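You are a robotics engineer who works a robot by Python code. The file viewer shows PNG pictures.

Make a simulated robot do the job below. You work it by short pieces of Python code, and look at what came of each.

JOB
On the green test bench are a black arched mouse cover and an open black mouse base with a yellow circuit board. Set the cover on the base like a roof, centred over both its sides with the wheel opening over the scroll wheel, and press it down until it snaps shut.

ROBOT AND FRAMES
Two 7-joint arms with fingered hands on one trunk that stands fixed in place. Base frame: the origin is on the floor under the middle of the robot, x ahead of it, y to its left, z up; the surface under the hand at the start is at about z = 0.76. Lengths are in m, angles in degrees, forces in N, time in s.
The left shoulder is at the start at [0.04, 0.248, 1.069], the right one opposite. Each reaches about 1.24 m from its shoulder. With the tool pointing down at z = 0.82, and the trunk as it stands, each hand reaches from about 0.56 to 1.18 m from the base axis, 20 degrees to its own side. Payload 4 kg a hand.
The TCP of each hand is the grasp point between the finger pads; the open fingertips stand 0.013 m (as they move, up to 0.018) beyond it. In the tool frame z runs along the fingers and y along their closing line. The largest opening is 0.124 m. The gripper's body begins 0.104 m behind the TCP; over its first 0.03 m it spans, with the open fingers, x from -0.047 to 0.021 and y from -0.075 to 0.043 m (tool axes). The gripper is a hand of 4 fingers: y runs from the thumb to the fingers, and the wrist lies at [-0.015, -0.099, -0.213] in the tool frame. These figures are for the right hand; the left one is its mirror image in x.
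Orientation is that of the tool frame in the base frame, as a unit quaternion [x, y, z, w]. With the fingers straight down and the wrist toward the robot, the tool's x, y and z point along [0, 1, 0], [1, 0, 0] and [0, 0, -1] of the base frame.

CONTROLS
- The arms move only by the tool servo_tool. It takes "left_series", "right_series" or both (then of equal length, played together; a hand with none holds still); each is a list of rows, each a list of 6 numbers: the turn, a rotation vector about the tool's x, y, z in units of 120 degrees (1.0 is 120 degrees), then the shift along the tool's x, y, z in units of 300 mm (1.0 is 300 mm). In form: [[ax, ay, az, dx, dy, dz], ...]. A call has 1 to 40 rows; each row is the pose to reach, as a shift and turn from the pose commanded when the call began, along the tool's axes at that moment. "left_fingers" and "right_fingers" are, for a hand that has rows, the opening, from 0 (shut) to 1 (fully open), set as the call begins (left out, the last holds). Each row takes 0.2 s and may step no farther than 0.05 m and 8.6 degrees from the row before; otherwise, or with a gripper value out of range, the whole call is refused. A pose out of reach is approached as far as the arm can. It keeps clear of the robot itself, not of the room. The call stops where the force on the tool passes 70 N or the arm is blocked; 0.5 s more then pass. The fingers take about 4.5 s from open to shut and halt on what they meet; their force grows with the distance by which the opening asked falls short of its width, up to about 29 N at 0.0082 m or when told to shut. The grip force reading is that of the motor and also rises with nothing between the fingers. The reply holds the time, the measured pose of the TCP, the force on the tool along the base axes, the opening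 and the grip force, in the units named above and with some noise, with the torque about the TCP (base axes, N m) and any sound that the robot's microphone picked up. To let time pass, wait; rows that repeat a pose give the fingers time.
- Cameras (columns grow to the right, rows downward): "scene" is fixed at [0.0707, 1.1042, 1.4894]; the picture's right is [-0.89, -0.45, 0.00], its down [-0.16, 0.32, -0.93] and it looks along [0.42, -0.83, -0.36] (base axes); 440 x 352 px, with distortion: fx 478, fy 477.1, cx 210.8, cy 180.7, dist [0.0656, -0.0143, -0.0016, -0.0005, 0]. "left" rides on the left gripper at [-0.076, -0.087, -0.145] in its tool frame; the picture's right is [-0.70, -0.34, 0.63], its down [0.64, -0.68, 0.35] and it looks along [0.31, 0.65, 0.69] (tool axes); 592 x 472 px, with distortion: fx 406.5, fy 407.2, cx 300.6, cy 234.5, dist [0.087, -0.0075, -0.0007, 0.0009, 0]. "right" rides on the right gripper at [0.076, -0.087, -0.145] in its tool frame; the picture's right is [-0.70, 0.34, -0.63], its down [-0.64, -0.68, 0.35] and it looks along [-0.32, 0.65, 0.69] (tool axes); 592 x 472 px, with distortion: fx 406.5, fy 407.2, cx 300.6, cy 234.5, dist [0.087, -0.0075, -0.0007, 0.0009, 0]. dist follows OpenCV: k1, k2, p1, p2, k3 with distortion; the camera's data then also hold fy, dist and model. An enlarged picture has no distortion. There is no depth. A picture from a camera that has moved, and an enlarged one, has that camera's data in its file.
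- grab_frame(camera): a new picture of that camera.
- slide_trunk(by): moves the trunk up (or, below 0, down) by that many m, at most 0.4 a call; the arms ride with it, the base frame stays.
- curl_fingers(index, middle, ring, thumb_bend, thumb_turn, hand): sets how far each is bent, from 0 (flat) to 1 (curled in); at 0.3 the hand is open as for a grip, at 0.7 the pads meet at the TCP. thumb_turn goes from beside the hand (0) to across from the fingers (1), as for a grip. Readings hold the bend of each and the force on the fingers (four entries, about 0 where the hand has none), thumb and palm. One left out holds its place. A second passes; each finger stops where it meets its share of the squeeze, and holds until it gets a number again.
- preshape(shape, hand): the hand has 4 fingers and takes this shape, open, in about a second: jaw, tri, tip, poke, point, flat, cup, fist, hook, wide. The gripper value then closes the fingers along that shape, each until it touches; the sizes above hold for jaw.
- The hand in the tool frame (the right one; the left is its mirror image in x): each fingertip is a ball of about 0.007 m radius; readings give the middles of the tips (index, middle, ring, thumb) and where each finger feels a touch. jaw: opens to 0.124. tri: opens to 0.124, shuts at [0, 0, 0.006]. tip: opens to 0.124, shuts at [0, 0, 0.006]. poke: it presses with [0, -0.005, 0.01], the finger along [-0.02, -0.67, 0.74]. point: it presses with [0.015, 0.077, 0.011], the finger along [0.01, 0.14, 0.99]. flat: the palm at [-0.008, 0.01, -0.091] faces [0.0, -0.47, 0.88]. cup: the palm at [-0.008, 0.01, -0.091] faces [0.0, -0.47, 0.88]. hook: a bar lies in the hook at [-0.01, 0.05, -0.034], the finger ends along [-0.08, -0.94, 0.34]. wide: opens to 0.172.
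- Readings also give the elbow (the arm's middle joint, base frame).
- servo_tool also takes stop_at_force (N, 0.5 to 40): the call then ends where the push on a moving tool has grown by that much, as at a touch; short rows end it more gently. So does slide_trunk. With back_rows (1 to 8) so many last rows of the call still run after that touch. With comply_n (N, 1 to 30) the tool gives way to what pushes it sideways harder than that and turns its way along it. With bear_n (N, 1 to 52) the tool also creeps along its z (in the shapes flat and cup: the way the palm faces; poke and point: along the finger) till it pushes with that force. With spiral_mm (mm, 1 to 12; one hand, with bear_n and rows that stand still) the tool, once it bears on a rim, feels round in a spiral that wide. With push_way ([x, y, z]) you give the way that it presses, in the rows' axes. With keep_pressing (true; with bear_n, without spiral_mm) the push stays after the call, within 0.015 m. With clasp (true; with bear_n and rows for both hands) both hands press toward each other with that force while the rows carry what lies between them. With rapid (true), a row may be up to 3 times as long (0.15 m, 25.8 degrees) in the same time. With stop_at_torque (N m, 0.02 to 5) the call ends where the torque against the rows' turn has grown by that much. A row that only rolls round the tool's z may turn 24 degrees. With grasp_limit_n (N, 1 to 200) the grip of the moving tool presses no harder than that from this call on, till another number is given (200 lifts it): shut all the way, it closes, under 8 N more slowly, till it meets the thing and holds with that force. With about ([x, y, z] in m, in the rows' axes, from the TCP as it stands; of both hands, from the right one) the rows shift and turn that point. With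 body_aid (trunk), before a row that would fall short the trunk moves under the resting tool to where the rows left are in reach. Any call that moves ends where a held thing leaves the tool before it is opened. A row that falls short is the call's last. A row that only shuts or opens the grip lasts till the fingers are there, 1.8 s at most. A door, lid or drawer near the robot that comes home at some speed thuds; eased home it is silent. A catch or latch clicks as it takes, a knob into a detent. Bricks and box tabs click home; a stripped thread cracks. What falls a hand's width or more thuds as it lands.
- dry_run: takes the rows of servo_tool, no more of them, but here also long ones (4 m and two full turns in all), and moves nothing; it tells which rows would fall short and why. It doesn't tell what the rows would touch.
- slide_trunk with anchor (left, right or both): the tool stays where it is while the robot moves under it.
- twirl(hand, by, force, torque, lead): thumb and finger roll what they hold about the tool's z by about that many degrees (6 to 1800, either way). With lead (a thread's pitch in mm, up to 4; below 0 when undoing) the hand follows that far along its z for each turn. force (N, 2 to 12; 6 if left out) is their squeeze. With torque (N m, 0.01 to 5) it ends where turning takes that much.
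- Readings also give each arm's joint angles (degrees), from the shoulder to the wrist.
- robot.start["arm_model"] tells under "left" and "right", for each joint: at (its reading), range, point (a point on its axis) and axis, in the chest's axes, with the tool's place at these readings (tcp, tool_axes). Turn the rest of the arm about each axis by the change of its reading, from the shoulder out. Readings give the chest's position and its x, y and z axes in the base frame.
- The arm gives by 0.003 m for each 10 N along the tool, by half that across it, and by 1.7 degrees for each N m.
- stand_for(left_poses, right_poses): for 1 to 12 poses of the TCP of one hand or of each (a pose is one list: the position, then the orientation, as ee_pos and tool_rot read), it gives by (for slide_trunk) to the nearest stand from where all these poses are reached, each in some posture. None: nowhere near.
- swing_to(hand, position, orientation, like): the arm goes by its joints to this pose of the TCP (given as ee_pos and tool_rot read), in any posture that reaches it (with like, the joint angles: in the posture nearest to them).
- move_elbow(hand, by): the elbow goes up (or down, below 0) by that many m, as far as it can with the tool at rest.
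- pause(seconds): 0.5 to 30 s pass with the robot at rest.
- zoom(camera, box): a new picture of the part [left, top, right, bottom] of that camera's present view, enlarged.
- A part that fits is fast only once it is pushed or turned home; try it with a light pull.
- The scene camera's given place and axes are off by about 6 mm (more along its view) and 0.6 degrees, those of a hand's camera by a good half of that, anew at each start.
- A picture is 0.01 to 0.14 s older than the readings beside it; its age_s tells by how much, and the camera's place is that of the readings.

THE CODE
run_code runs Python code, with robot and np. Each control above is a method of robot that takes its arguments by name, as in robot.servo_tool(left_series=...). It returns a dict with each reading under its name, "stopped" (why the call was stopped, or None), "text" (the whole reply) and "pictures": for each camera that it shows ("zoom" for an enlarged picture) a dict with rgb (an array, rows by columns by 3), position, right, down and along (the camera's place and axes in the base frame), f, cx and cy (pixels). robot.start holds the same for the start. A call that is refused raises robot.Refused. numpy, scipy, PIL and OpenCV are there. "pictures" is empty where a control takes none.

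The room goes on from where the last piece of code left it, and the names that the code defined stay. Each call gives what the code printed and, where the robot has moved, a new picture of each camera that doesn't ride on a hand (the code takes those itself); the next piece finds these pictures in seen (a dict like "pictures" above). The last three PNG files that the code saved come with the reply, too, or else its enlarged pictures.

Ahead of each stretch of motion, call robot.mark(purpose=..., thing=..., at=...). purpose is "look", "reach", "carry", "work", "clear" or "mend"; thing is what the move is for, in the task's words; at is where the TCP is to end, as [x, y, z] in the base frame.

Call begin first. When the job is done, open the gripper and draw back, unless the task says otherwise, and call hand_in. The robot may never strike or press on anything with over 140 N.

Request:
begin()

```text
The code runs in /workdir/runs/start0.
clock: 0.0
left_ee_pos: [0.795, 0.0626, 1.0363]
left_tool_rot: [0.707, 0.707, 0.0, -0.001]
left_wrist_force: [0.2, 0.7, -1.0]
left_ft_torque: [-0.02, 0.02, -0.02]
left_grip_width: 0.1235
left_grasp_force: 0.1
left_shape: jaw
left_bend: [0.3, 0.3, 0.3, 0.3, 0.98]
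left_finger forces: [0.1, 0.1, 0.0, 0.0, 0.1, 0.0]
left_fingertips: [[-0.0085, 0.069, 0.0054], [0.0084, 0.0693, 0.0052], [0.0259, 0.0699, 0.0], [0.0004, -0.0694, 0.0009]]
left_joint angles: [79.3, 19.3, -41.5, 100.6, 38.3, -112.0, 46.8]
left_elbow: [0.5226, 0.3952, 0.9324]
right_ee_pos: [0.5739, -0.3733, 1.0396]
right_tool_rot: [0.707, 0.707, -0.001, -0.001]
right_wrist_force: [0.4, 0.3, -0.2]
right_ft_torque: [0.01, -0.03, -0.01]
right_grip_width: 0.1238
right_grasp_force: 0.1
right_shape: jaw
right_bend: [0.3, 0.3, 0.3, 0.3, 0.98]
right_finger forces: [0.0, 0.0, 0.0, 0.1, 0.0, 0.0]
right_fingertips: [[0.0078, 0.0688, 0.0053], [-0.0086, 0.0697, 0.0055], [-0.0267, 0.0697, -0.0003], [-0.0001, -0.0696, 0.0007]]
right_joint angles: [64.6, 62.7, -22.0, 130.3, 69.4, -105.8, 47.1]
right_elbow: [0.2674, -0.7031, 0.9587]
trunk travel left (down, up): [-0.232, 0.246]
chest position: [0.004, -0.0028, 1.0737]
chest axes: [[0.9887, 0.0002, -0.15], [0.0002, 1.0, 0.0024], [0.15, -0.0024, 0.9887]]
at 0 s; pictures: scene
```

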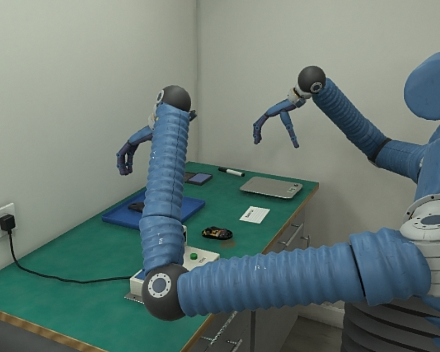

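```python
from PIL import Image
print(robot.start.keys())
def save(p,name,scale=1):
    im=Image.fromarray(np.asarray(p['rgb']).astype(np.uint8))
    if scale!=1: im=im.resize((int(im.width*scale),int(im.height*scale)),Image.LANCZOS)
    im.save(name)
def meta(p): return {k:v for k,v in p.items() if k!='rgb'}
L0=robot.grab_frame(camera='left')['pictures']['left']
R0=robot.grab_frame(camera='right')['pictures']['right']
Z0=robot.zoom(camera='scene',box=[90,150,310,326])['pictures']['zoom']
print(meta(L0),meta(R0),meta(Z0),Z0['rgb'].shape)
save(L0,'l0.png',1.5);save(R0,'r0.png',1.5);save(Z0,'z0.png',2)
```

```text
dict_keys(['stopped', 'text', 'clock', 'left_ee_pos', 'left_tool_rot', 'left_wrist_force', 'left_ft_torque', 'left_grip_width', 'left_grasp_force', 'left_shape', 'left_bend', 'left_finger forces', 'left_fingertips', 'left_joint angles', 'left_elbow', 'right_ee_pos', 'right_tool_rot', 'right_wrist_force', 'right_ft_torque', 'right_grip_width', 'right_grasp_force', 'right_shape', 'right_bend', 'right_finger forces', 'right_fingertips', 'right_joint angles', 'right_elbow', 'trunk travel left (down, up)', 'chest position', 'chest axes', 'pictures', 'arm_model'])
{'position': array([ 0.71  , -0.014 ,  1.1798]), 'right': array([-0.3388, -0.6956, -0.6334]), 'down': array([-0.6819,  0.6455, -0.3441]), 'along': array([ 0.6482,  0.3153, -0.693 ]), 'f': 406.5, 'cx': 300.6, 'cy': 234.5, 'fy': 407.2, 'dist': array([ 0.087 , -0.0075, -0.0007,  0.0009,  0.    ]), 'model': 'radial', 'age_s': 0.041} {'position': array([ 0.4864, -0.2969,  1.186 ]), 'right': array([ 0.3384, -0.6972,  0.632 ]), 'down': array([-0.6822, -0.6445, -0.3456]), 'along': array([ 0.6481, -0.3142, -0.6937]), 'f': 406.5, 'cx': 300.6, 'cy': 234.5, 'fy': 407.2, 'dist': array([ 0.087 , -0.0075, -0.0007,  0.0009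,  0.    ]), 'model': 'radial', 'age_s': 0.05} {'position': array([0.0707, 1.1042, 1.4894]), 'right': array([-0.8933, -0.4495,  0.    ]), 'down': array([-0.1607,  0.3193, -0.9339]), 'along': array([ 0.4198, -0.8343, -0.3575]), 'f': 954.3, 'cx': 241.2, 'cy': 61.3, 'age_s': 0.049} (351, 440, 3)
at 0 s; pictures: l0.png, r0.png, z0.png
```

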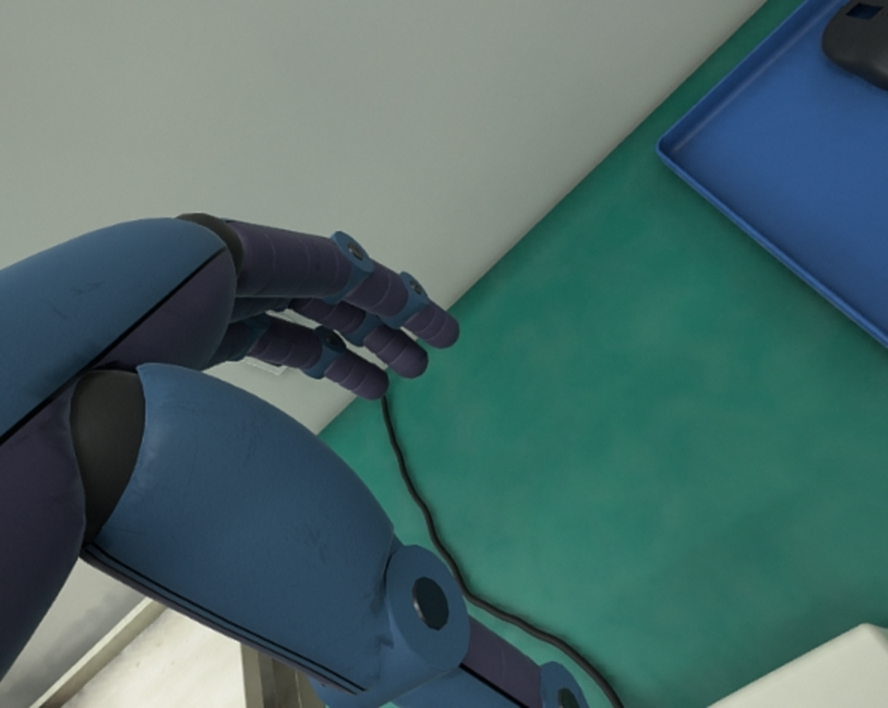

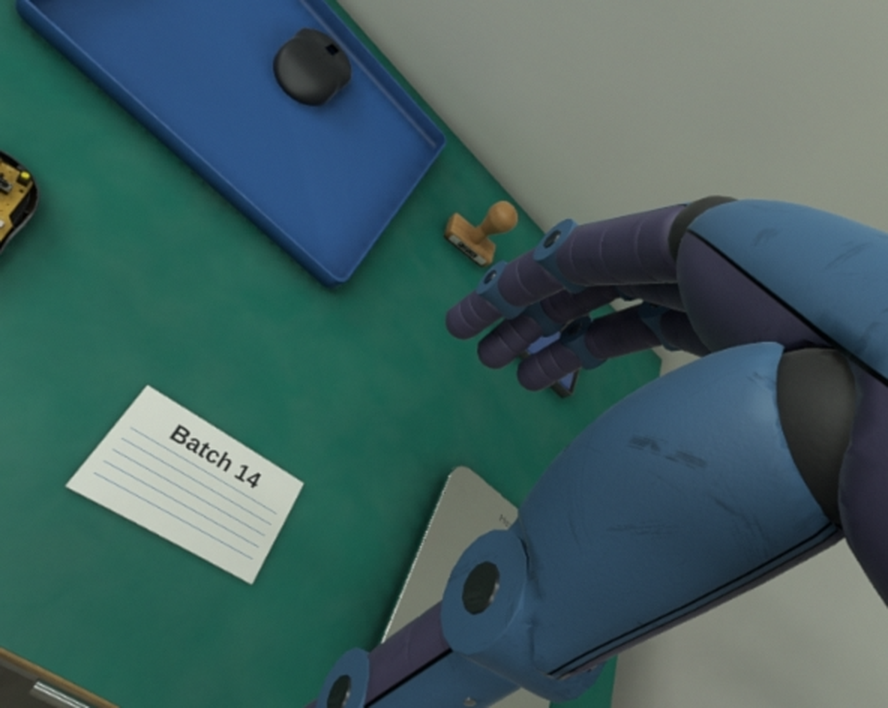

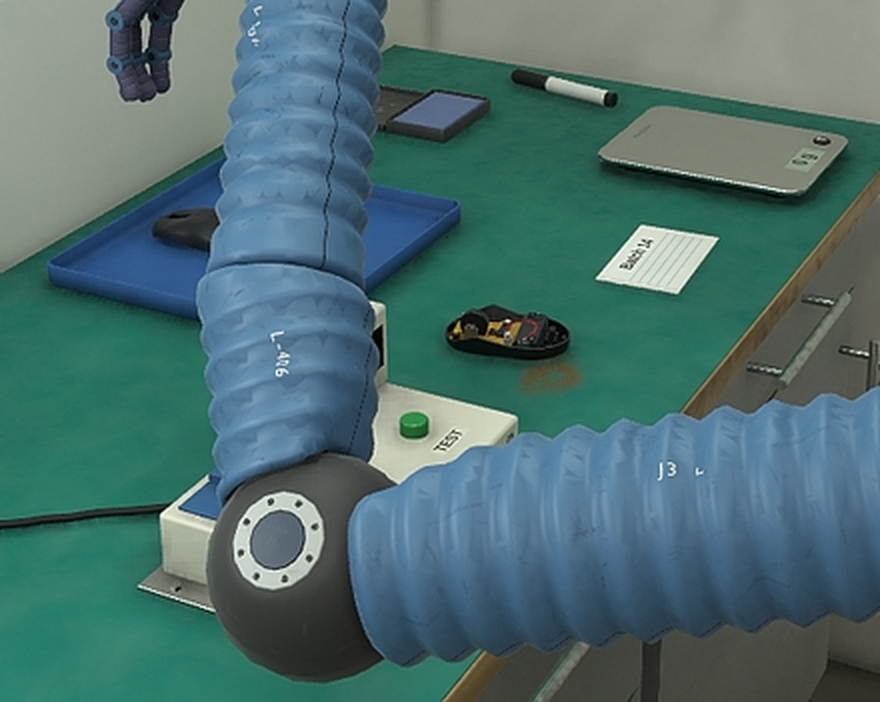

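```python
import cv2
from scipy.spatial.transform import Rotation as Rot
def ray(p,u,v):
    fx=p['f'];fy=p.get('fy',fx)
    if 'dist' in p and p['dist'] is not None:
        K=np.array([[fx,0,p['cx']],[0,fy,p['cy']],[0,0,1.]])
        x,y=cv2.undistortPoints(np.array([[[u,v]]],float),K,np.array(p['dist'],float))[0,0]
    else: x=(u-p['cx'])/fx;y=(v-p['cy'])/fy
    d=x*np.array(p['right'])+y*np.array(p['down'])+np.array(p['along'])
    return np.array(p['position'],float),d/np.linalg.norm(d)
def onz(p,u,v,z):
    o,d=ray(p,u,v);return o+d*(z-o[2])/d[2]
def proj(p,X):
    X=np.atleast_2d(X)-np.array(p['position'])
    c=np.stack([X@np.array(p['right']),X@np.array(p['down']),X@np.array(p['along'])],1)
    fx=p['f'];fy=p.get('fy',fx)
    K=np.array([[fx,0,p['cx']],[0,fy,p['cy']],[0,0,1.]])
    d=np.array(p['dist'],float) if 'dist' in p else np.zeros(5)
    return cv2.projectPoints(c,np.zeros(3),np.zeros(3),K,d)[0][:,0]
def tri(rays):
    A=np.zeros((3,3));b=np.zeros(3)
    for o,d in rays:
        M=np.eye(3)-np.outer(d,d);A+=M;b+=M@o
    X=np.linalg.solve(A,b)
    return X,[np.linalg.norm(np.cross(X-o,d)) for o,d in rays]
def zoom(cam,box): return robot.zoom(camera=cam,box=box)['pictures']['zoom']
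Zb=zoom('scene',[190,211,245,255])
Zc=zoom('right',[160,5,260,85])
Zl=zoom('left',[492,0,592,80])
for z in (Zb,Zc,Zl):print(meta(z),z['rgb'].shape)
save(Zb,'zb.png',2);save(Zc,'zc.png',1.5);save(Zl,'zl.png',1.5)
```

```text
{'position': array([0.0707, 1.1042, 1.4894]), 'right': array([-0.8933, -0.4495,  0.    ]), 'down': array([-0.1607,  0.3193, -0.9339]), 'along': array([ 0.4198, -0.8343, -0.3575]), 'f': 3810.1, 'cx': 166.5, 'cy': -242.0, 'age_s': 0.049} (351, 440, 3)
{'position': array([ 0.4864, -0.2969,  1.186 ]), 'right': array([ 0.3384, -0.6972,  0.632 ]), 'down': array([-0.6822, -0.6445, -0.3456]), 'along': array([ 0.6481, -0.3142, -0.6937]), 'f': 2451.3, 'cx': 831.0, 'cy': 1351.3, 'age_s': 0.05} (476, 592, 3)
{'position': array([ 0.71  , -0.014 ,  1.1798]), 'right': array([-0.3388, -0.6956, -0.6334]), 'down': array([-0.6819,  0.6455, -0.3441]), 'along': array([ 0.6482,  0.3153, -0.693 ]), 'f': 2495.8, 'cx': -1117.3, 'cy': 1376.1, 'age_s': 0.041} (476, 592, 3)
at 0 s; pictures: zb.png, zc.png, zl.png
```

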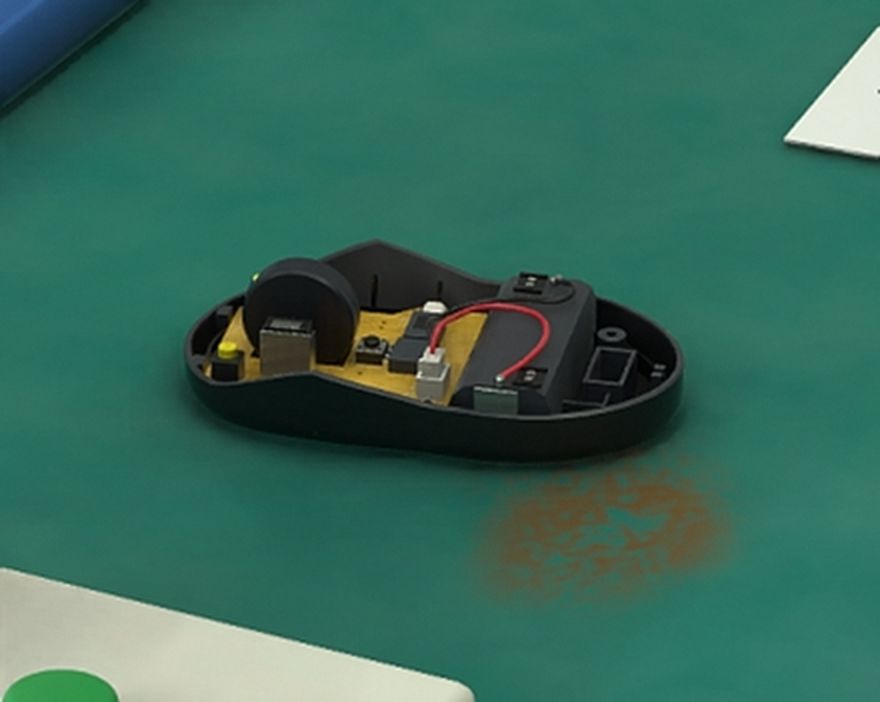

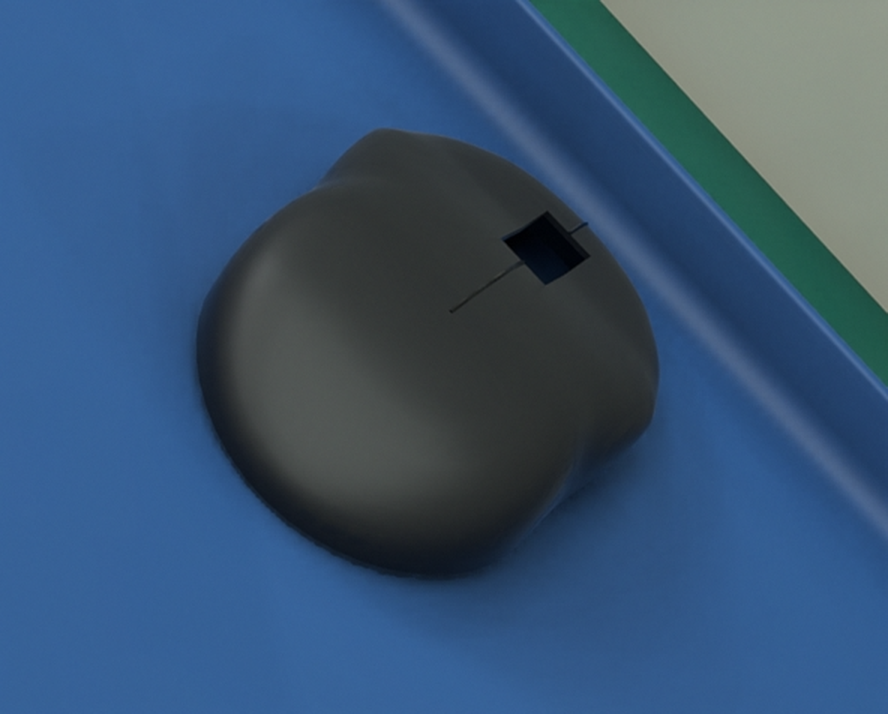

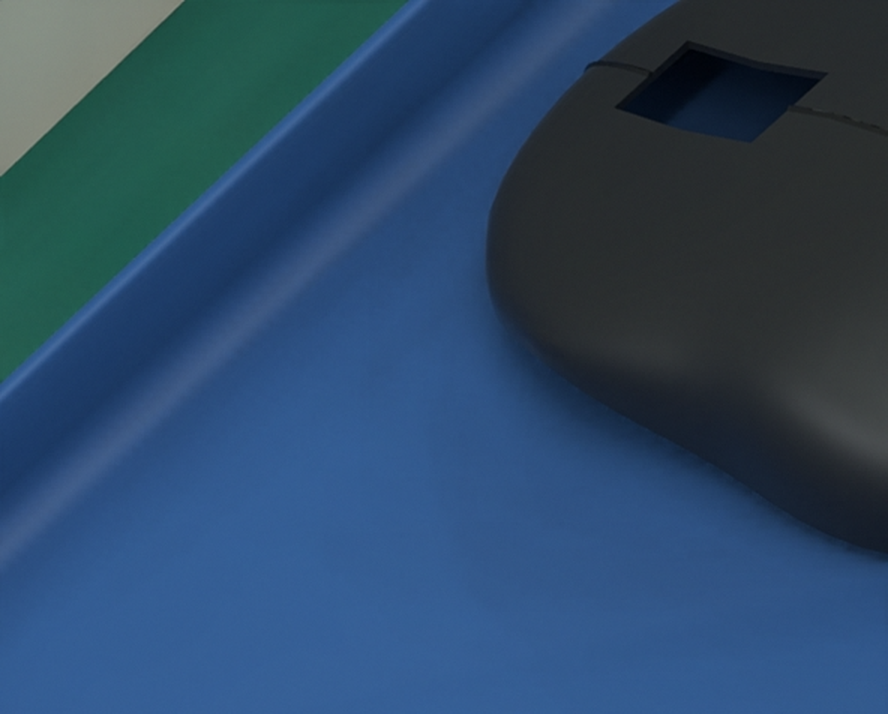

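```python
def px(u,v,s): return ((u+0.5)/s-0.5,(v+0.5)/s-0.5)
prs={'FL':((616,107),(548,211)),'FR':((689,41),(590,257)),'RR':((827,73),(547,284)),'RL':((751,141),(503,238))}
H={}
for k,(a,b) in prs.items():
    X,e=tri([ray(Zl,*px(*a,1.5)),ray(Zc,*px(*b,1.5))]);H[k]=X;print(k,X.round(4),np.round(e,4))
print('tray corners L',onz(L0,*px(660,148,1.5),0.78),'R',onz(R0,*px(18,5,1.5),0.78),onz(R0,*px(337,283,1.5),0.78),onz(R0,*px(445,141,1.5),0.78))
print('base',onz(Zb,*px(184,350,2),0.772),onz(Zb,*px(684,370,2),0.772))
Zb2=zoom('right',[0,85,100,175])
Zc2=zoom('scene',[110,185,165,229])
Zt=zoom('scene',[120,215,230,303])
save(Zb2,'a.png',1.5);save(Zc2,'b.png',2);save(Zt,'c.png',2)
```

```text
FL [ 1.061  -0.2113  0.784 ] [0.0006 0.0006]
FR [ 1.0612 -0.221   0.7837] [0.0006 0.0006]
RR [ 1.0392 -0.221   0.7891] [0.0007 0.0007]
RL [ 1.039  -0.2114  0.7892] [0.0006 0.0006]
tray corners L [ 1.09201362 -0.07928608  0.78      ] R [ 0.82874832 -0.07973186  0.78      ] [ 0.83408898 -0.3555693   0.78      ] [ 1.09882095 -0.35752453  0.78      ]
base [ 0.72582266 -0.12966192  0.772     ] [ 0.63069634 -0.16760474  0.772     ]
at 0 s; pictures: a.png, b.png, c.png
```

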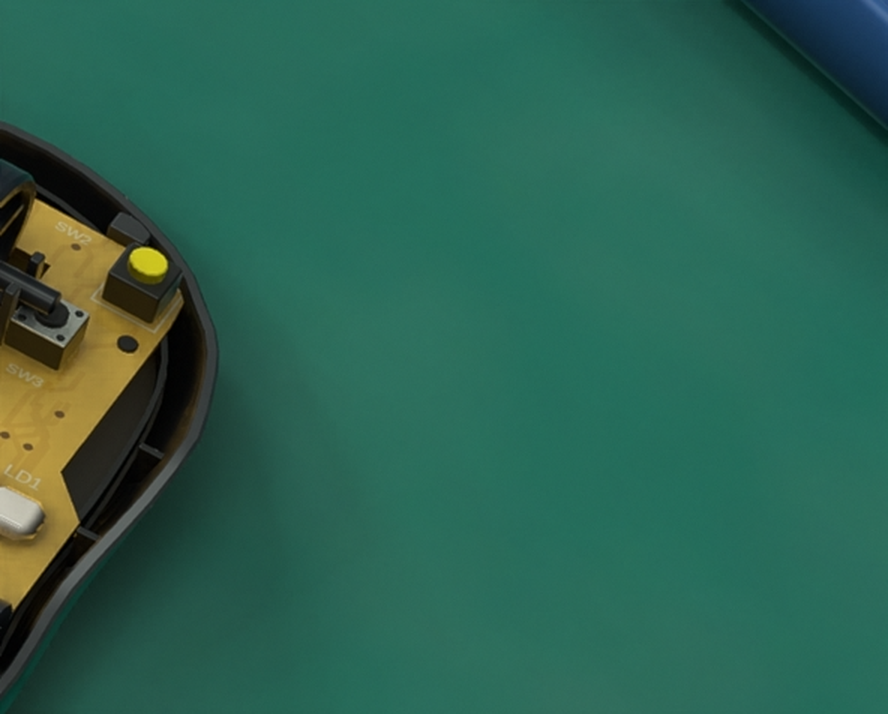

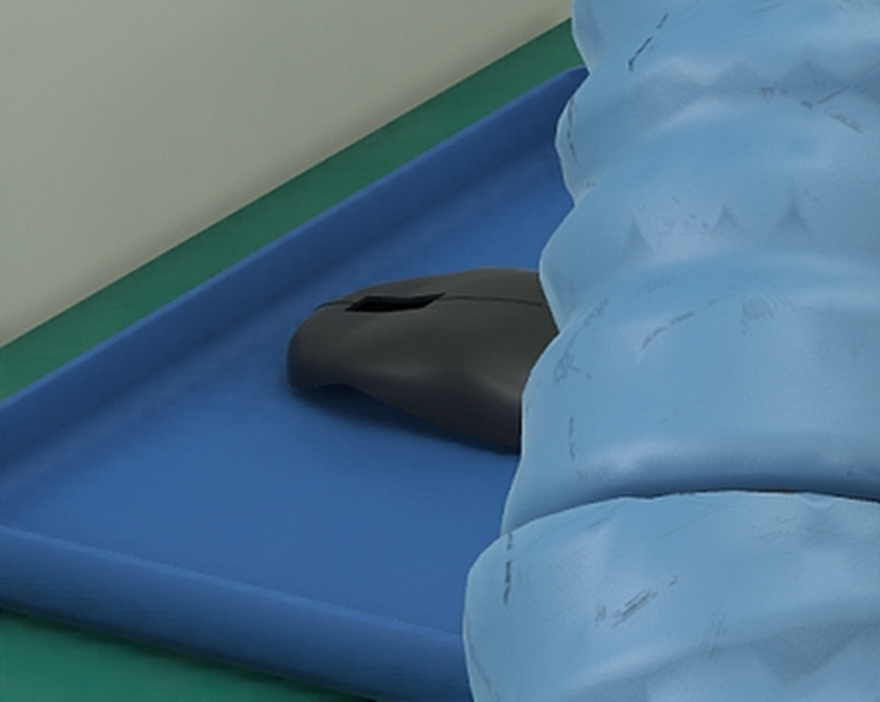

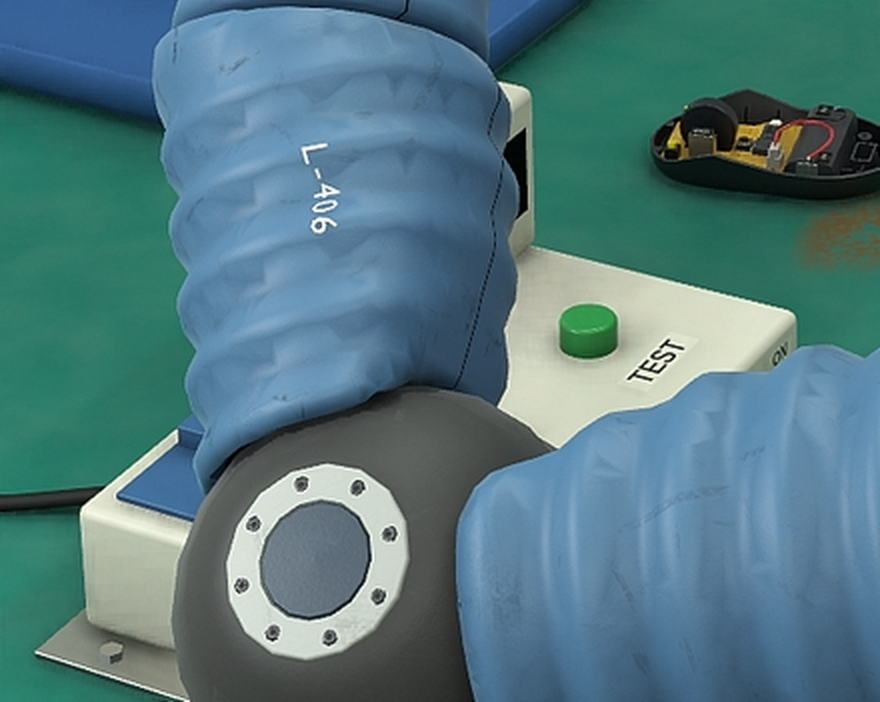

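```python
Rdown=np.array([[0,1,0],[1,0,0],[0,0,-1.]]).T
def Ryaw(deg): return Rot.from_euler('z',deg,degrees=True).as_matrix()@Rdown
def q(R): return Rot.from_matrix(R).as_quat().tolist()
print(Ryaw(90).round(2))
poses=[[1.018,-0.216,0.778]+q(Ryaw(90)),[1.018,-0.216,0.86]+q(Ryaw(90)),[0.675,-0.15,0.785]+q(Ryaw(100)),[0.675,-0.15,0.86]+q(Ryaw(100))]
print(robot.stand_for(right_poses=poses)['text'])
for p in poses: print(robot.stand_for(right_poses=[p])['text'])
cmdP=np.array(robot.start['right_ee_pos']);cmdR=Rot.from_quat(robot.start['right_tool_rot']).as_matrix()
def row(P,R,P0=None,R0=None):
    P0=cmdP if P0 is None else P0;R0=cmdR if R0 is None else R0
    rv=Rot.from_matrix(R0.T@R).as_rotvec(degrees=True)/120
    return list(rv)+list(R0.T@(np.array(P)-P0)/0.3)
rows=[row(p[:3],Rot.from_quat(p[3:]).as_matrix()) for p in [poses[1],poses[0],poses[1],poses[3],poses[2]]]
print(robot.dry_run(right_series=rows)['text'])
print(robot.start['arm_model']['right'])
# wall line
print(onz(L0,*px(765,5,1.5),0.76),onz(L0,*px(480,285,1.5),0.76))
S0=robot.start['pictures']['scene']
print('tester',onz(Zt,*px(795,312,2),0.81),onz(Zt,*px(530,248,2),0.81),onz(Zt,*px(35,655,2),0.76))
```

```text
[[-1.  0.  0.]
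 [ 0.  1.  0.]
 [ 0.  0. -1.]]
by: None
by: -0.2
by: None
by: 0.0
by: 0.0
every row is in reach
right fingertips at the last pose, as now bent (base frame): [[0.654, -0.083, 0.782], [0.671, -0.08, 0.782], [0.687, -0.076, 0.788], [0.686, -0.217, 0.787]]
{'at': [64.57, 62.71, -21.97, 130.31, 69.36, -105.77, 47.07], 'range': [[-66.0, 170.0], [-23.0, 147.0], [-147.0, 147.0], [2.0, 144.0], [-164.0, 164.0], [-115.0, 115.0], [-172.0, 172.0]], 'point': [[0.034, -0.1602, 0.0018], [0.0339, -0.2455, 0.002], [0.0986, -0.3842, -0.0281], [0.275, -0.7016, -0.0727], [0.3432, -0.6137, 0.0394], [0.4285, -0.3828, 0.2538], [0.468, -0.383, 0.2155]], 'axis': [[-0.0004, -1.0, 0.0024], [-0.4246, -0.002, -0.9054], [0.4148, -0.8893, -0.1926], [-0.5874, -0.4233, 0.6897], [0.2615, 0.7072, 0.6568], [0.5096, -0.6791, 0.5283], [0.7178, -0.0031, -0.6963]], 'slides': [False, False, False, False, False, False, False], 'tcp': [0.5593, -0.3687, 0.0583], 'tool_axes': [[0.0003, 1.0, -0.0041], [0.988, 0.0003, 0.1542], [0.1542, -0.0041, -0.988]]}
[ 1.14731458 -0.2075377   0.76      ] [1.14306325 0.11572645 0.76      ]
tester [0.58470083 0.02755511 0.81      ] [0.69192236 0.02901007 0.81      ] [0.74719371 0.26166791 0.76      ]
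at 0 s; pictures: scene
```

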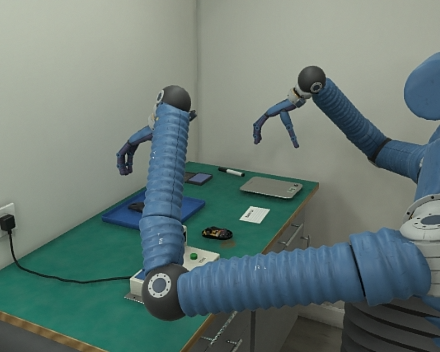

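```python
from scipy.optimize import least_squares
AM=robot.start['arm_model']
def fk(hand,qd,rd=robot.start):
    m=AM[hand];T=np.eye(4);pts=[]
    for i in range(7):
        a=np.array(m['axis'][i]);a/=np.linalg.norm(a);p=np.array(m['point'][i])
        pts.append(T[:3,:3]@p+T[:3,3])
        Ri=Rot.from_rotvec(a*np.radians(qd[i]-m['at'][i])).as_matrix()
        Ti=np.eye(4);Ti[:3,:3]=Ri;Ti[:3,3]=p-Ri@p;T=T@Ti
    C=np.array(rd['chest axes']).T;c=np.array(rd['chest position'])
    return C@(T[:3,:3]@np.array(m['tcp'])+T[:3,3])+c, C@T[:3,:3]@np.array(m['tool_axes']).T,[C@p+c for p in pts]
print(fk('right',AM['right']['at'])[:2])
def ik(hand,P,R,q0,rd=robot.start):
    rg=np.array(AM[hand]['range'])
    def f(qd):
        p,r,_=fk(hand,qd,rd)
        return np.r_[(p-P)*1000,Rot.from_matrix(r@R.T).as_rotvec(degrees=True)*3,(qd-q0)*0.01]
    s=least_squares(f,np.clip(q0,rg[:,0]+.01,rg[:,1]-.01),bounds=(rg[:,0],rg[:,1]))
    return s.x,np.linalg.norm(s.fun[:6])
q0=np.array(AM['right']['at'])
for P,y in [((0.64,-0.3,0.98),30),((0.72,-0.22,0.93),60),((0.85,-0.216,0.9),90),((1.018,-0.216,0.86),90),((1.018,-0.216,0.778),90),((1.04,-0.216,0.778),90),((1.06,-0.216,0.778),90),((0.675,-0.15,0.785),100)]:
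    q0,e=ik('right',np.array(P),Ryaw(y),q0);print(P,y,q0.round(0),round(e,2),fk('right',q0)[2][3].round(3))
for x in (1.03,1.04,1.05,1.06,1.08):
    print(x,robot.dry_run(right_series=[row((x,-0.216,0.84),Ryaw(90)),row((x,-0.216,0.778),Ryaw(90))])['text'][:300])
```

```text
(array([ 0.56565117, -0.37152806,  1.04656133]), array([[-1.1839000e-04,  9.9996566e-01,  4.2567200e-03],
       [ 1.0000099e+00,  1.2752000e-04, -1.6979600e-03],
       [-1.6986700e-03,  4.2582600e-03, -9.9997544e-01]]))
(0.64, -0.3, 0.98) 30 [ 61.  53. -27. 122.  72. -93.  20.] 0.0 [ 0.316 -0.656  0.901]
(0.72, -0.22, 0.93) 60 [ 64.  41. -32. 107.  79. -91. -11.] 0.0 [ 0.389 -0.574  0.865]
(0.85, -0.216, 0.9) 90 [ 72.  29. -36.  76.  87. -99. -52.] 0.0 [ 0.47  -0.48   0.893]
(1.018, -0.216, 0.86) 90 [ 91.  10. -42.  20.  81. -94. -83.] 0.02 [ 0.553 -0.318  1.034]
(1.018, -0.216, 0.778) 90 [ 88.   9. -42.  16.  80. -90. -88.] 0.0 [ 0.552 -0.306  1.005]
(1.04, -0.216, 0.778) 90 [ 91.   7. -45.   8.  82. -86. -92.] 11.6 [ 0.556 -0.282  1.03 ]
(1.06, -0.216, 0.778) 90 [ 91.   7. -47.   8.  84. -83. -93.] 23.34 [ 0.556 -0.281  1.03 ]
(0.675, -0.15, 0.785) 100 [ 63.  41. -49. 104.  95. -85. -47.] 0.0 [ 0.384 -0.57   0.85 ]
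1.03 right hand would fall short: row 2 (row 2: the arm is stretched; short by 0.042 m and 0.0 degrees; the last pose is in reach with the trunk moved by -0.05 m; with body_aid the robot looks for a place from which the rows are in reach)
right fingertips at the last pose, as now bent (base frame): [[1.0
1.04 right hand would fall short: row 1, 2 (row 1: the arm is stretched; short by 0.011 m and 2.0 degrees; the last pose is in reach with the trunk moved by -0.05 m; with body_aid the robot looks for a place from which the rows are in reach)
right fingertips at the last pose, as now bent (base frame): [[
1.05 right hand would fall short: row 1, 2 (row 1: the arm is stretched; short by 0.019 m and 3.0 degrees; the last pose is in reach with the trunk moved by -0.1 m; with body_aid the robot looks for a place from which the rows are in reach)
right fingertips at the last pose, as now bent (base frame): [[1
1.06 right hand would fall short: row 1, 2 (row 1: the arm is stretched; short by 0.028 m and 5.0 degrees; the last pose is in reach with the trunk moved by -0.15 m; with body_aid the robot looks for a place from which the rows are in reach)
right fingertips at the last pose, as now bent (base frame): [[
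1.08 right hand would fall short: row 1, 2 (row 1: the arm is stretched; short by 0.045 m and 7.0 degrees; no clear posture reaches the last pose from here; with body_aid the robot looks for a place from which the rows are in reach)
right fingertips at the last pose, as now bent (base frame): [[1.071, -0
at 0 s; pictures: scene
```

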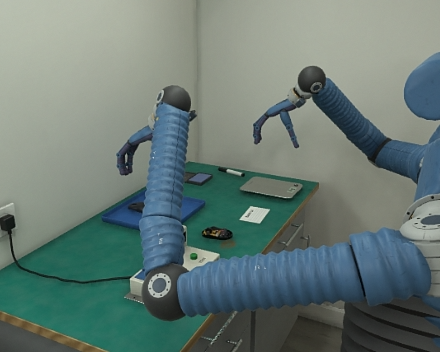

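```python
def RT(yaw,lean=0):  # lean: fingers point forward (along the mouse's heading)
    return Rot.from_euler('z',yaw-90,degrees=True).as_matrix()@Rot.from_euler('y',-lean,degrees=True).as_matrix()@Ryaw(90)
print(RT(90,8).round(3))
for l in (6,8,10,12):
    print(l,robot.stand_for(right_poses=[[1.018,-0.216,0.776]+q(RT(90,l)),[1.01,-0.216,0.83]+q(RT(90,l)),[0.675,-0.15,0.785]+q(RT(100,l))])['text'])
Rs=Rot.from_quat(robot.start['right_tool_rot']).as_matrix()
camT=Rs.T@(R0['position']-np.array(robot.start['right_ee_pos']));camR=Rs.T@np.stack([R0['right'],R0['down'],R0['along']],1)
print(camT,camR)
def camat(P,R):
    c=dict(meta(R0));c['position']=np.array(P)+R@camT;M=R@camR
    c['right'],c['down'],c['along']=M.T;return c
for P,R in [((0.66,-0.31,0.97),RT(50,3)),((0.78,-0.25,0.92),RT(85,7)),((0.96,-0.22,0.87),RT(90,9)),((1.01,-0.216,0.83),RT(90,9))]:
    c=camat(P,R);print(P,proj(c,[[0.73,-0.14,0.77],[0.63,-0.16,0.77]]).round(0).tolist(),proj(c,[[1.075,-0.216,0.77],[0.975,-0.216,0.77]]).round(0).tolist())
rs=[robot.grab_frame(camera='right') for i in range(6)]
print(rs[0].keys())
for r in rs: print(r.get('right_ee_pos'),r.get('right_tool_rot'),r['pictures']['right']['position'],r['pictures']['right']['along'])
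```

```text
[[-0.99   0.     0.139]
 [ 0.     1.     0.   ]
 [-0.139  0.    -0.99 ]]
6 by: -0.2
8 by: -0.2
10 by: -0.2
12 by: -0.2
[ 0.0764     -0.08791379 -0.14615189] [[-0.6972     -0.6445     -0.3142    ]
 [ 0.33661081 -0.68121962  0.65005978]
 [-0.63295475  0.34752846  0.69186385]]
(0.66, -0.31, 0.97) [[180.0, 181.0], [65.0, 183.0]] [[393.0, 262.0], [351.0, 260.0]]
(0.78, -0.25, 0.92) [[151.0, 194.0], [2.0, 108.0]] [[380.0, 464.0], [320.0, 422.0]]
(0.96, -0.22, 0.87) [[-128.0, -100.0], [-588.0, -475.0]] [[281.0, 432.0], [183.0, 351.0]]
(1.01, -0.216, 0.83) [[-316.0, -377.0], [-579.0, -612.0]] [[275.0, 401.0], [152.0, 296.0]]
dict_keys(['stopped', 'text', 'taken', 'pictures'])
None None [ 0.4864 -0.2969  1.186 ] [ 0.6481 -0.3142 -0.6937]
None None [ 0.4864 -0.2969  1.186 ] [ 0.6481 -0.3142 -0.6937]
None None [ 0.4864 -0.2969  1.186 ] [ 0.6481 -0.3142 -0.6937]
None None [ 0.4864 -0.2969  1.186 ] [ 0.6481 -0.3142 -0.6937]
None None [ 0.4864 -0.2969  1.186 ] [ 0.6481 -0.3142 -0.6937]
None None [ 0.4864 -0.2969  1.186 ] [ 0.6481 -0.3142 -0.6937]
at 0 s; pictures: scene
```

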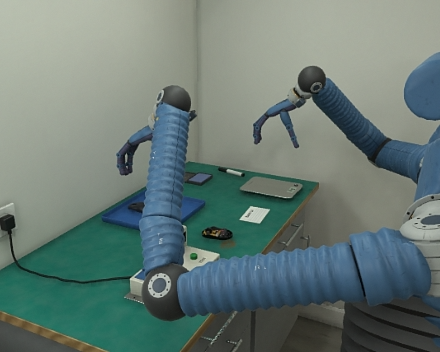

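```python
from scipy.spatial.transform import Slerp
from scipy.interpolate import PchipInterpolator
def plan(wps,vmax=0.035,amax=7.0,nmin=3):
    """rows from the commanded pose through waypoints [(P,R)], eased"""
    Ps=[cmdP]+[np.array(w[0],float) for w in wps];Rs_=[cmdR]+[w[1] for w in wps]
    d=[max(np.linalg.norm(Ps[i+1]-Ps[i])/vmax,np.degrees(Rot.from_matrix(Rs_[i].T@Rs_[i+1]).magnitude())/amax,1e-3) for i in range(len(wps))]
    s=np.r_[0,np.cumsum(d)];n=max(nmin,int(np.ceil(s[-1]*1.25)))
    t=np.arange(1,n+1)/n;e=t-0.25*np.sin(2*np.pi*t)/(2*np.pi)*1.6
    e=np.clip(e,0,1)*s[-1]
    f=PchipInterpolator(s,np.array(Ps));sl=Slerp(s,Rot.from_matrix(np.array(Rs_)))
    return [row(f(x),sl(x).as_matrix()) for x in e]
LOG=[]
def show(r):
    for k in ('stopped','clock','right_ee_pos','right_wrist_force','right_ft_torque','right_grip_width','right_grasp_force','right_finger forces','right_fingertips','right_joint angles','right_elbow'): print(' ',k,r.get(k))
    Rm=Rot.from_quat(r['right_tool_rot']).as_matrix()
    print('  err mm',((np.array(r['right_ee_pos'])-cmdP)*1000).round(1),'deg',Rot.from_matrix(Rm@cmdR.T).as_rotvec(degrees=True).round(2))
def go(wps,fingers=None,vmax=0.035,amax=7.0,nmin=3,**kw):
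    global cmdP,cmdR
    rows=plan(wps,vmax,amax,nmin)
    if fingers is not None: kw['right_fingers']=fingers
    r=robot.servo_tool(right_series=[[float(x) for x in w] for w in rows],**kw)
    cmdP=np.array(wps[-1][0],float);cmdR=wps[-1][1]
    LOG.append(r);show(r);return r
for x in (1.02,1.04,1.05):
    print(x,robot.dry_run(right_series=[row((0.66,-0.31,0.97),RT(50,3)),row((0.76,-0.25,0.92),RT(80,7)),row((x-0.01,-0.216,0.84),RT(90,9)),row((x,-0.216,0.782),RT(90,9))])['text'][:120])
robot.mark(purpose='reach',thing='mouse cover',at=[1.018,-0.216,0.785])
r=robot.preshape(shape='tri',hand='right');show(r)
r=go([((0.66,-0.30,0.96),RT(50,3))],fingers=0.72)
A=robot.grab_frame(camera='right')['pictures']['right'];save(A,'a.png',1.5);print(meta(A))
```

```text
1.02 every row is in reach
right fingertips at the last pose, as now bent (base frame): [[1.012, -0.146, 0.779], [1.029, -0.1
1.04 every row is in reach
right fingertips at the last pose, as now bent (base frame): [[1.032, -0.146, 0.779], [1.049, -0.1
1.05 every row is in reach
right fingertips at the last pose, as now bent (base frame): [[1.042, -0.146, 0.779], [1.059, -0.1
  stopped None
  clock 0.9
  right_ee_pos [0.5738, -0.3733, 1.0396]
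  right_wrist_force [0.0, -0.5, -0.1]
  right_ft_torque [-0.04, 0.01, -0.01]
  right_grip_width 0.1237
  right_grasp_force 0.1
  right_finger forces [0.1, 0.1, 0.0, 0.1, 0.1, 0.0]
  right_fingertips [[0.0089, 0.0684, 0.0052], [-0.0086, 0.0697, 0.0055], [-0.0232, -0.0106, -0.0652], [-0.0001, -0.0696, 0.0007]]
  right_joint angles [64.6, 62.7, -21.9, 130.3, 69.4, -105.8, 47.1]
  right_elbow [0.2674, -0.7031, 0.9587]
  err mm [-0.1  0.   0. ] deg [ 0.08  0.08 -0.  ]
  stopped None
  clock 4.1
  right_ee_pos [0.6598, -0.2986, 0.9632]
  right_wrist_force [-1.0, 0.5, -0.1]
  right_ft_torque [-0.01, -0.02, 0.01]
  right_grip_width 0.0896
  right_grasp_force 0.1
  right_finger forces [0.0, 0.0, 0.0, 0.0, 0.0, 0.1]
  right_fingertips [[0.0083, 0.0519, 0.0046], [-0.0093, 0.0515, 0.0046], [-0.0245, -0.0104, -0.0664], [0.0004, -0.0536, 0.0058]]
  right_joint angles [62.6, 54.5, -29.8, 118.2, 81.2, -87.7, -1.0]
  right_elbow [0.3135, -0.6596, 0.9112]
  err mm [-0.2  1.4  3.2] deg [ 0.05 -0.19 -0.13]
{'position': array([ 0.5379, -0.3101,  1.1049]), 'right': array([ 0.7231, -0.1669,  0.6702]), 'down': array([ 0.0701, -0.9477, -0.3115]), 'along': array([ 0.6872,  0.2723, -0.6736]), 'f': 406.5, 'cx': 300.6, 'cy': 234.5, 'fy': 407.2, 'dist': array([ 0.087 , -0.0075, -0.0007,  0.0009,  0.    ]), 'model': 'radial', 'age_s': 0.034}
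at 4 s; pictures: scene, a.png
```

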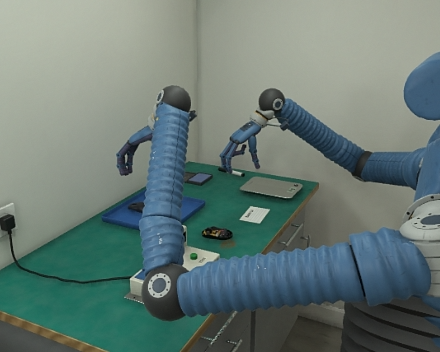

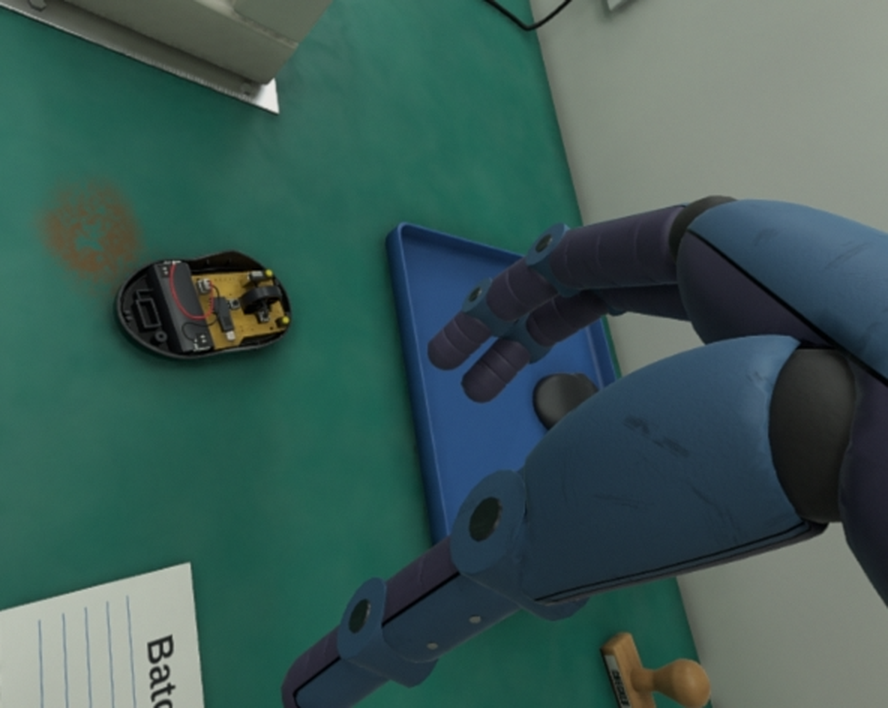

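```python
A=robot.grab_frame(camera='right')['pictures']['right'];print(meta(A))
ZA=zoom('right',[70,151,200,255]);print(meta(ZA))
save(ZA,'a.png',2)
print(LOG[-1]['text'])
ZAh=zoom('right',[270,170,390,275])
ZAs=zoom('scene',[205,110,285,174])
save(ZAs,'b.png',2)
```

```text
{'position': array([ 0.5379, -0.3101,  1.1049]), 'right': array([ 0.7231, -0.1669,  0.6702]), 'down': array([ 0.0701, -0.9477, -0.3115]), 'along': array([ 0.6872,  0.2723, -0.6736]), 'f': 406.5, 'cx': 300.6, 'cy': 234.5, 'fy': 407.2, 'dist': array([ 0.087 , -0.0075, -0.0007,  0.0009,  0.    ]), 'model': 'radial', 'age_s': 0.034}
{'position': array([ 0.5379, -0.3101,  1.1049]), 'right': array([ 0.7231, -0.1669,  0.6702]), 'down': array([ 0.0701, -0.9477, -0.3115]), 'along': array([ 0.6872,  0.2723, -0.6736]), 'f': 1879.5, 'cx': 1046.8, 'cy': 381.9, 'age_s': 0.034}
clock: 4.1
left_ee_pos: [0.795, 0.0628, 1.0359]
left_tool_rot: [0.707, 0.707, 0.0, -0.001]
left_wrist_force: [0.3, 0.0, 0.8]
left_ft_torque: [-0.05, 0.03, -0.01]
left_grip_width: 0.1235
left_grasp_force: 0.1
left_shape: jaw
left_bend: [0.3, 0.3, 0.3, 0.3, 0.98]
left_finger forces: [0.0, 0.1, 0.0, 0.0, 0.0, 0.0]
left_fingertips: [[-0.0085, 0.069, 0.0054], [0.0084, 0.0693, 0.0052], [0.0259, 0.0699, 0.0], [0.0004, -0.0694, 0.0009]]
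left_joint angles: [79.3, 19.3, -41.5, 100.6, 38.2, -112.0, 46.8]
left_elbow: [0.5206, 0.3983, 0.9308]
right_ee_pos: [0.6598, -0.2986, 0.9632]
right_tool_rot: [0.343, 0.939, -0.008, 0.026]
right_wrist_force: [-1.0, 0.5, -0.1]
right_ft_torque: [-0.01, -0.02, 0.01]
right_grip_width: 0.0896
right_grasp_force: 0.1
right_shape: tri
right_bend: [0.41, 0.41, 0.95, 0.42, 0.99]
right_finger forces: [0.0, 0.0, 0.0, 0.0, 0.0, 0.1]
right_fingertips: [[0.0083, 0.0519, 0.0046], [-0.0093, 0.0515, 0.0046], [-0.0245, -0.0104, -0.0664], [0.0004, -0.0536, 0.0058]]
right_joint angles: [62.6, 54.5, -29.8, 118.2, 81.2, -87.7, -1.0]
right_elbow: [0.3135, -0.6596, 0.9112]
right joints allow a turn about the tool's z of: [160.0, -170.0]
trunk travel left (down, up): [-0.232, 0.246]
chest position: [0.0044, -0.0024, 1.074]
chest axes: [[0.9887, 0.0003, -0.15], [0.0, 1.0, 0.0021], [0.15, -0.002, 0.9887]]
at 4 s; pictures: a.png, b.png
```

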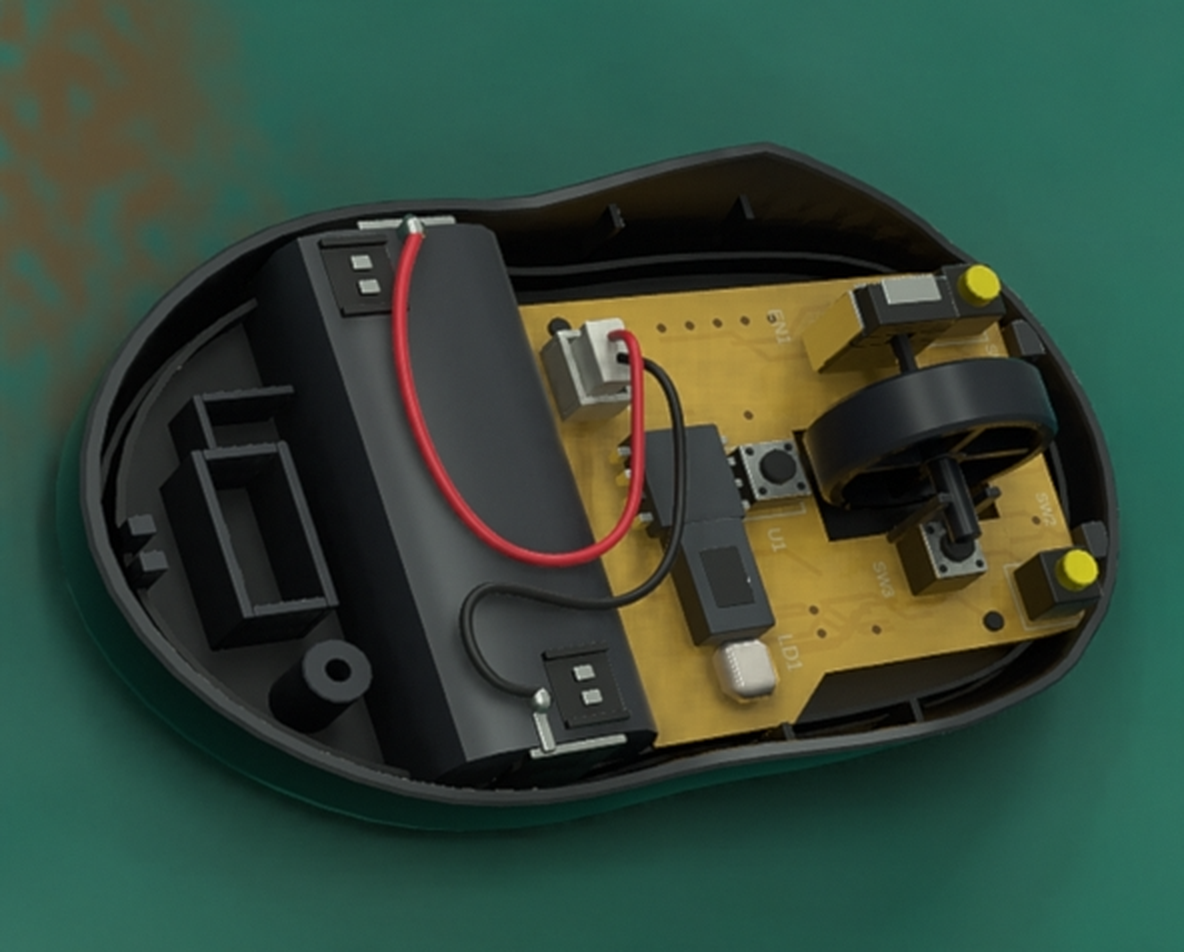

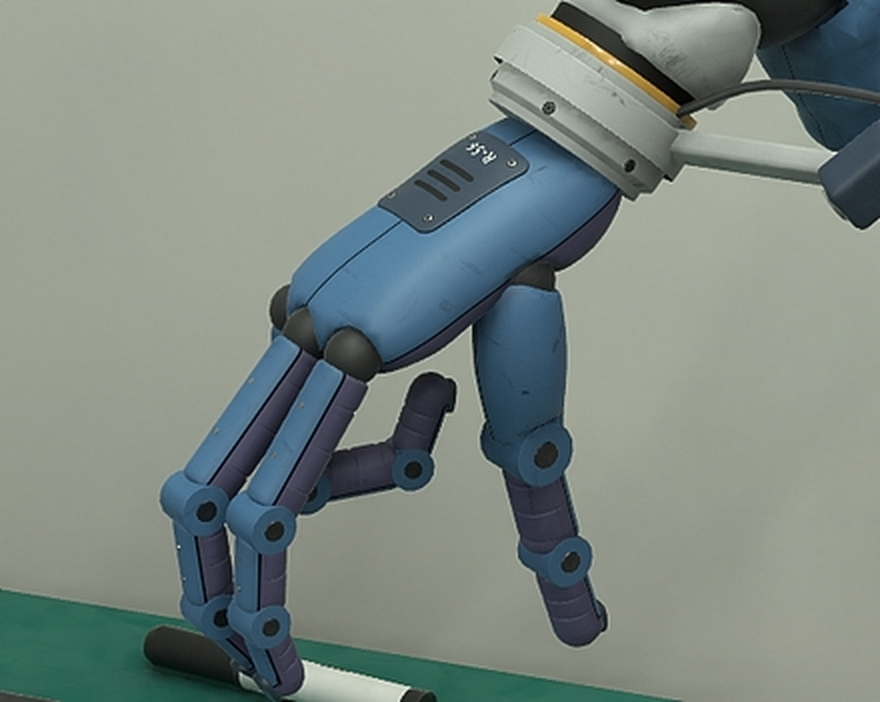

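```python
import time
t0=time.time()
ZAcard=zoom('right',[20,365,150,469]);ZAtest=zoom('right',[130,10,230,90]);ZAstain=zoom('right',[10,110,110,190])
print(time.time()-t0)
r=go([((0.745,-0.245,0.905),RT(80,7))])
B=robot.grab_frame(camera='right')['pictures']['right'];save(B,'a.png',1.5);print(meta(B))
```

```text
2.477658748626709
  stopped None
  clock 5.8
  right_ee_pos [0.7427, -0.2451, 0.9062]
  right_wrist_force [0.2, -0.2, -0.7]
  right_ft_torque [-0.02, 0.0, 0.04]
  right_grip_width 0.0896
  right_grasp_force 0.1
  right_finger forces [0.0, 0.0, 0.0, 0.1, 0.0, 0.0]
  right_fingertips [[0.0083, 0.0519, 0.0046], [-0.0093, 0.0515, 0.0046], [-0.0245, -0.0104, -0.0664], [0.0004, -0.0536, 0.0058]]
  right_joint angles [64.8, 43.7, -35.5, 103.7, 87.1, -88.4, -35.2]
  right_elbow [0.3815, -0.5917, 0.8785]
  err mm [-2.3 -0.1  1.2] deg [ 0.02 -0.03  0.23]
{'position': array([ 0.6343, -0.3124,  1.0438]), 'right': array([0.6636, 0.2257, 0.7133]), 'down': array([ 0.5538, -0.7892, -0.2655]), 'along': array([ 0.503 ,  0.5712, -0.6486]), 'f': 406.5, 'cx': 300.6, 'cy': 234.5, 'fy': 407.2, 'dist': array([ 0.087 , -0.0075, -0.0007,  0.0009,  0.    ]), 'model': 'radial', 'age_s': 0.024}
at 6 s; pictures: scene, a.png
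```

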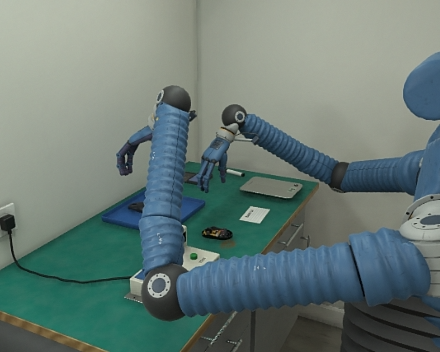

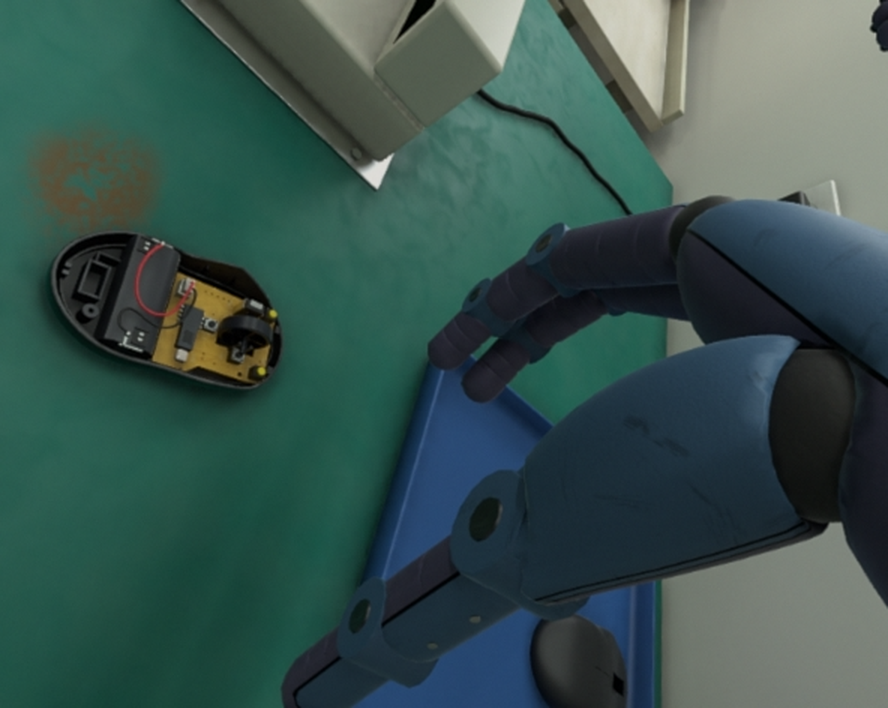

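```python
B=robot.grab_frame(camera='right')['pictures']['right'];print(meta(B))
ZB=zoom('right',[25,138,197,275]);print(meta(ZB))
save(ZB,'a.png',2)
ZBc=zoom('right',[340,392,440,472]);save(ZBc,'b.png',1.5)
ZBtest=zoom('right',[200,70,300,150]);ZBstain=zoom('right',[10,78,120,166])
im=np.hstack([ZAtest['rgb'][:470],ZBtest['rgb'][:470]]);Image.fromarray(im).save('c.png')
```

```text
{'position': array([ 0.6343, -0.3124,  1.0438]), 'right': array([0.6636, 0.2257, 0.7133]), 'down': array([ 0.5538, -0.7892, -0.2655]), 'along': array([ 0.503 ,  0.5712, -0.6486]), 'f': 406.5, 'cx': 300.6, 'cy': 234.5, 'fy': 407.2, 'dist': array([ 0.087 , -0.0075, -0.0007,  0.0009,  0.    ]), 'model': 'radial', 'age_s': 0.024}
{'position': array([ 0.6343, -0.3124,  1.0438]), 'right': array([0.6636, 0.2257, 0.7133]), 'down': array([ 0.5538, -0.7892, -0.2655]), 'along': array([ 0.503 ,  0.5712, -0.6486]), 'f': 1428.3, 'cx': 944.1, 'cy': 334.8, 'age_s': 0.024}
at 6 s; pictures: a.png, b.png, c.png
```

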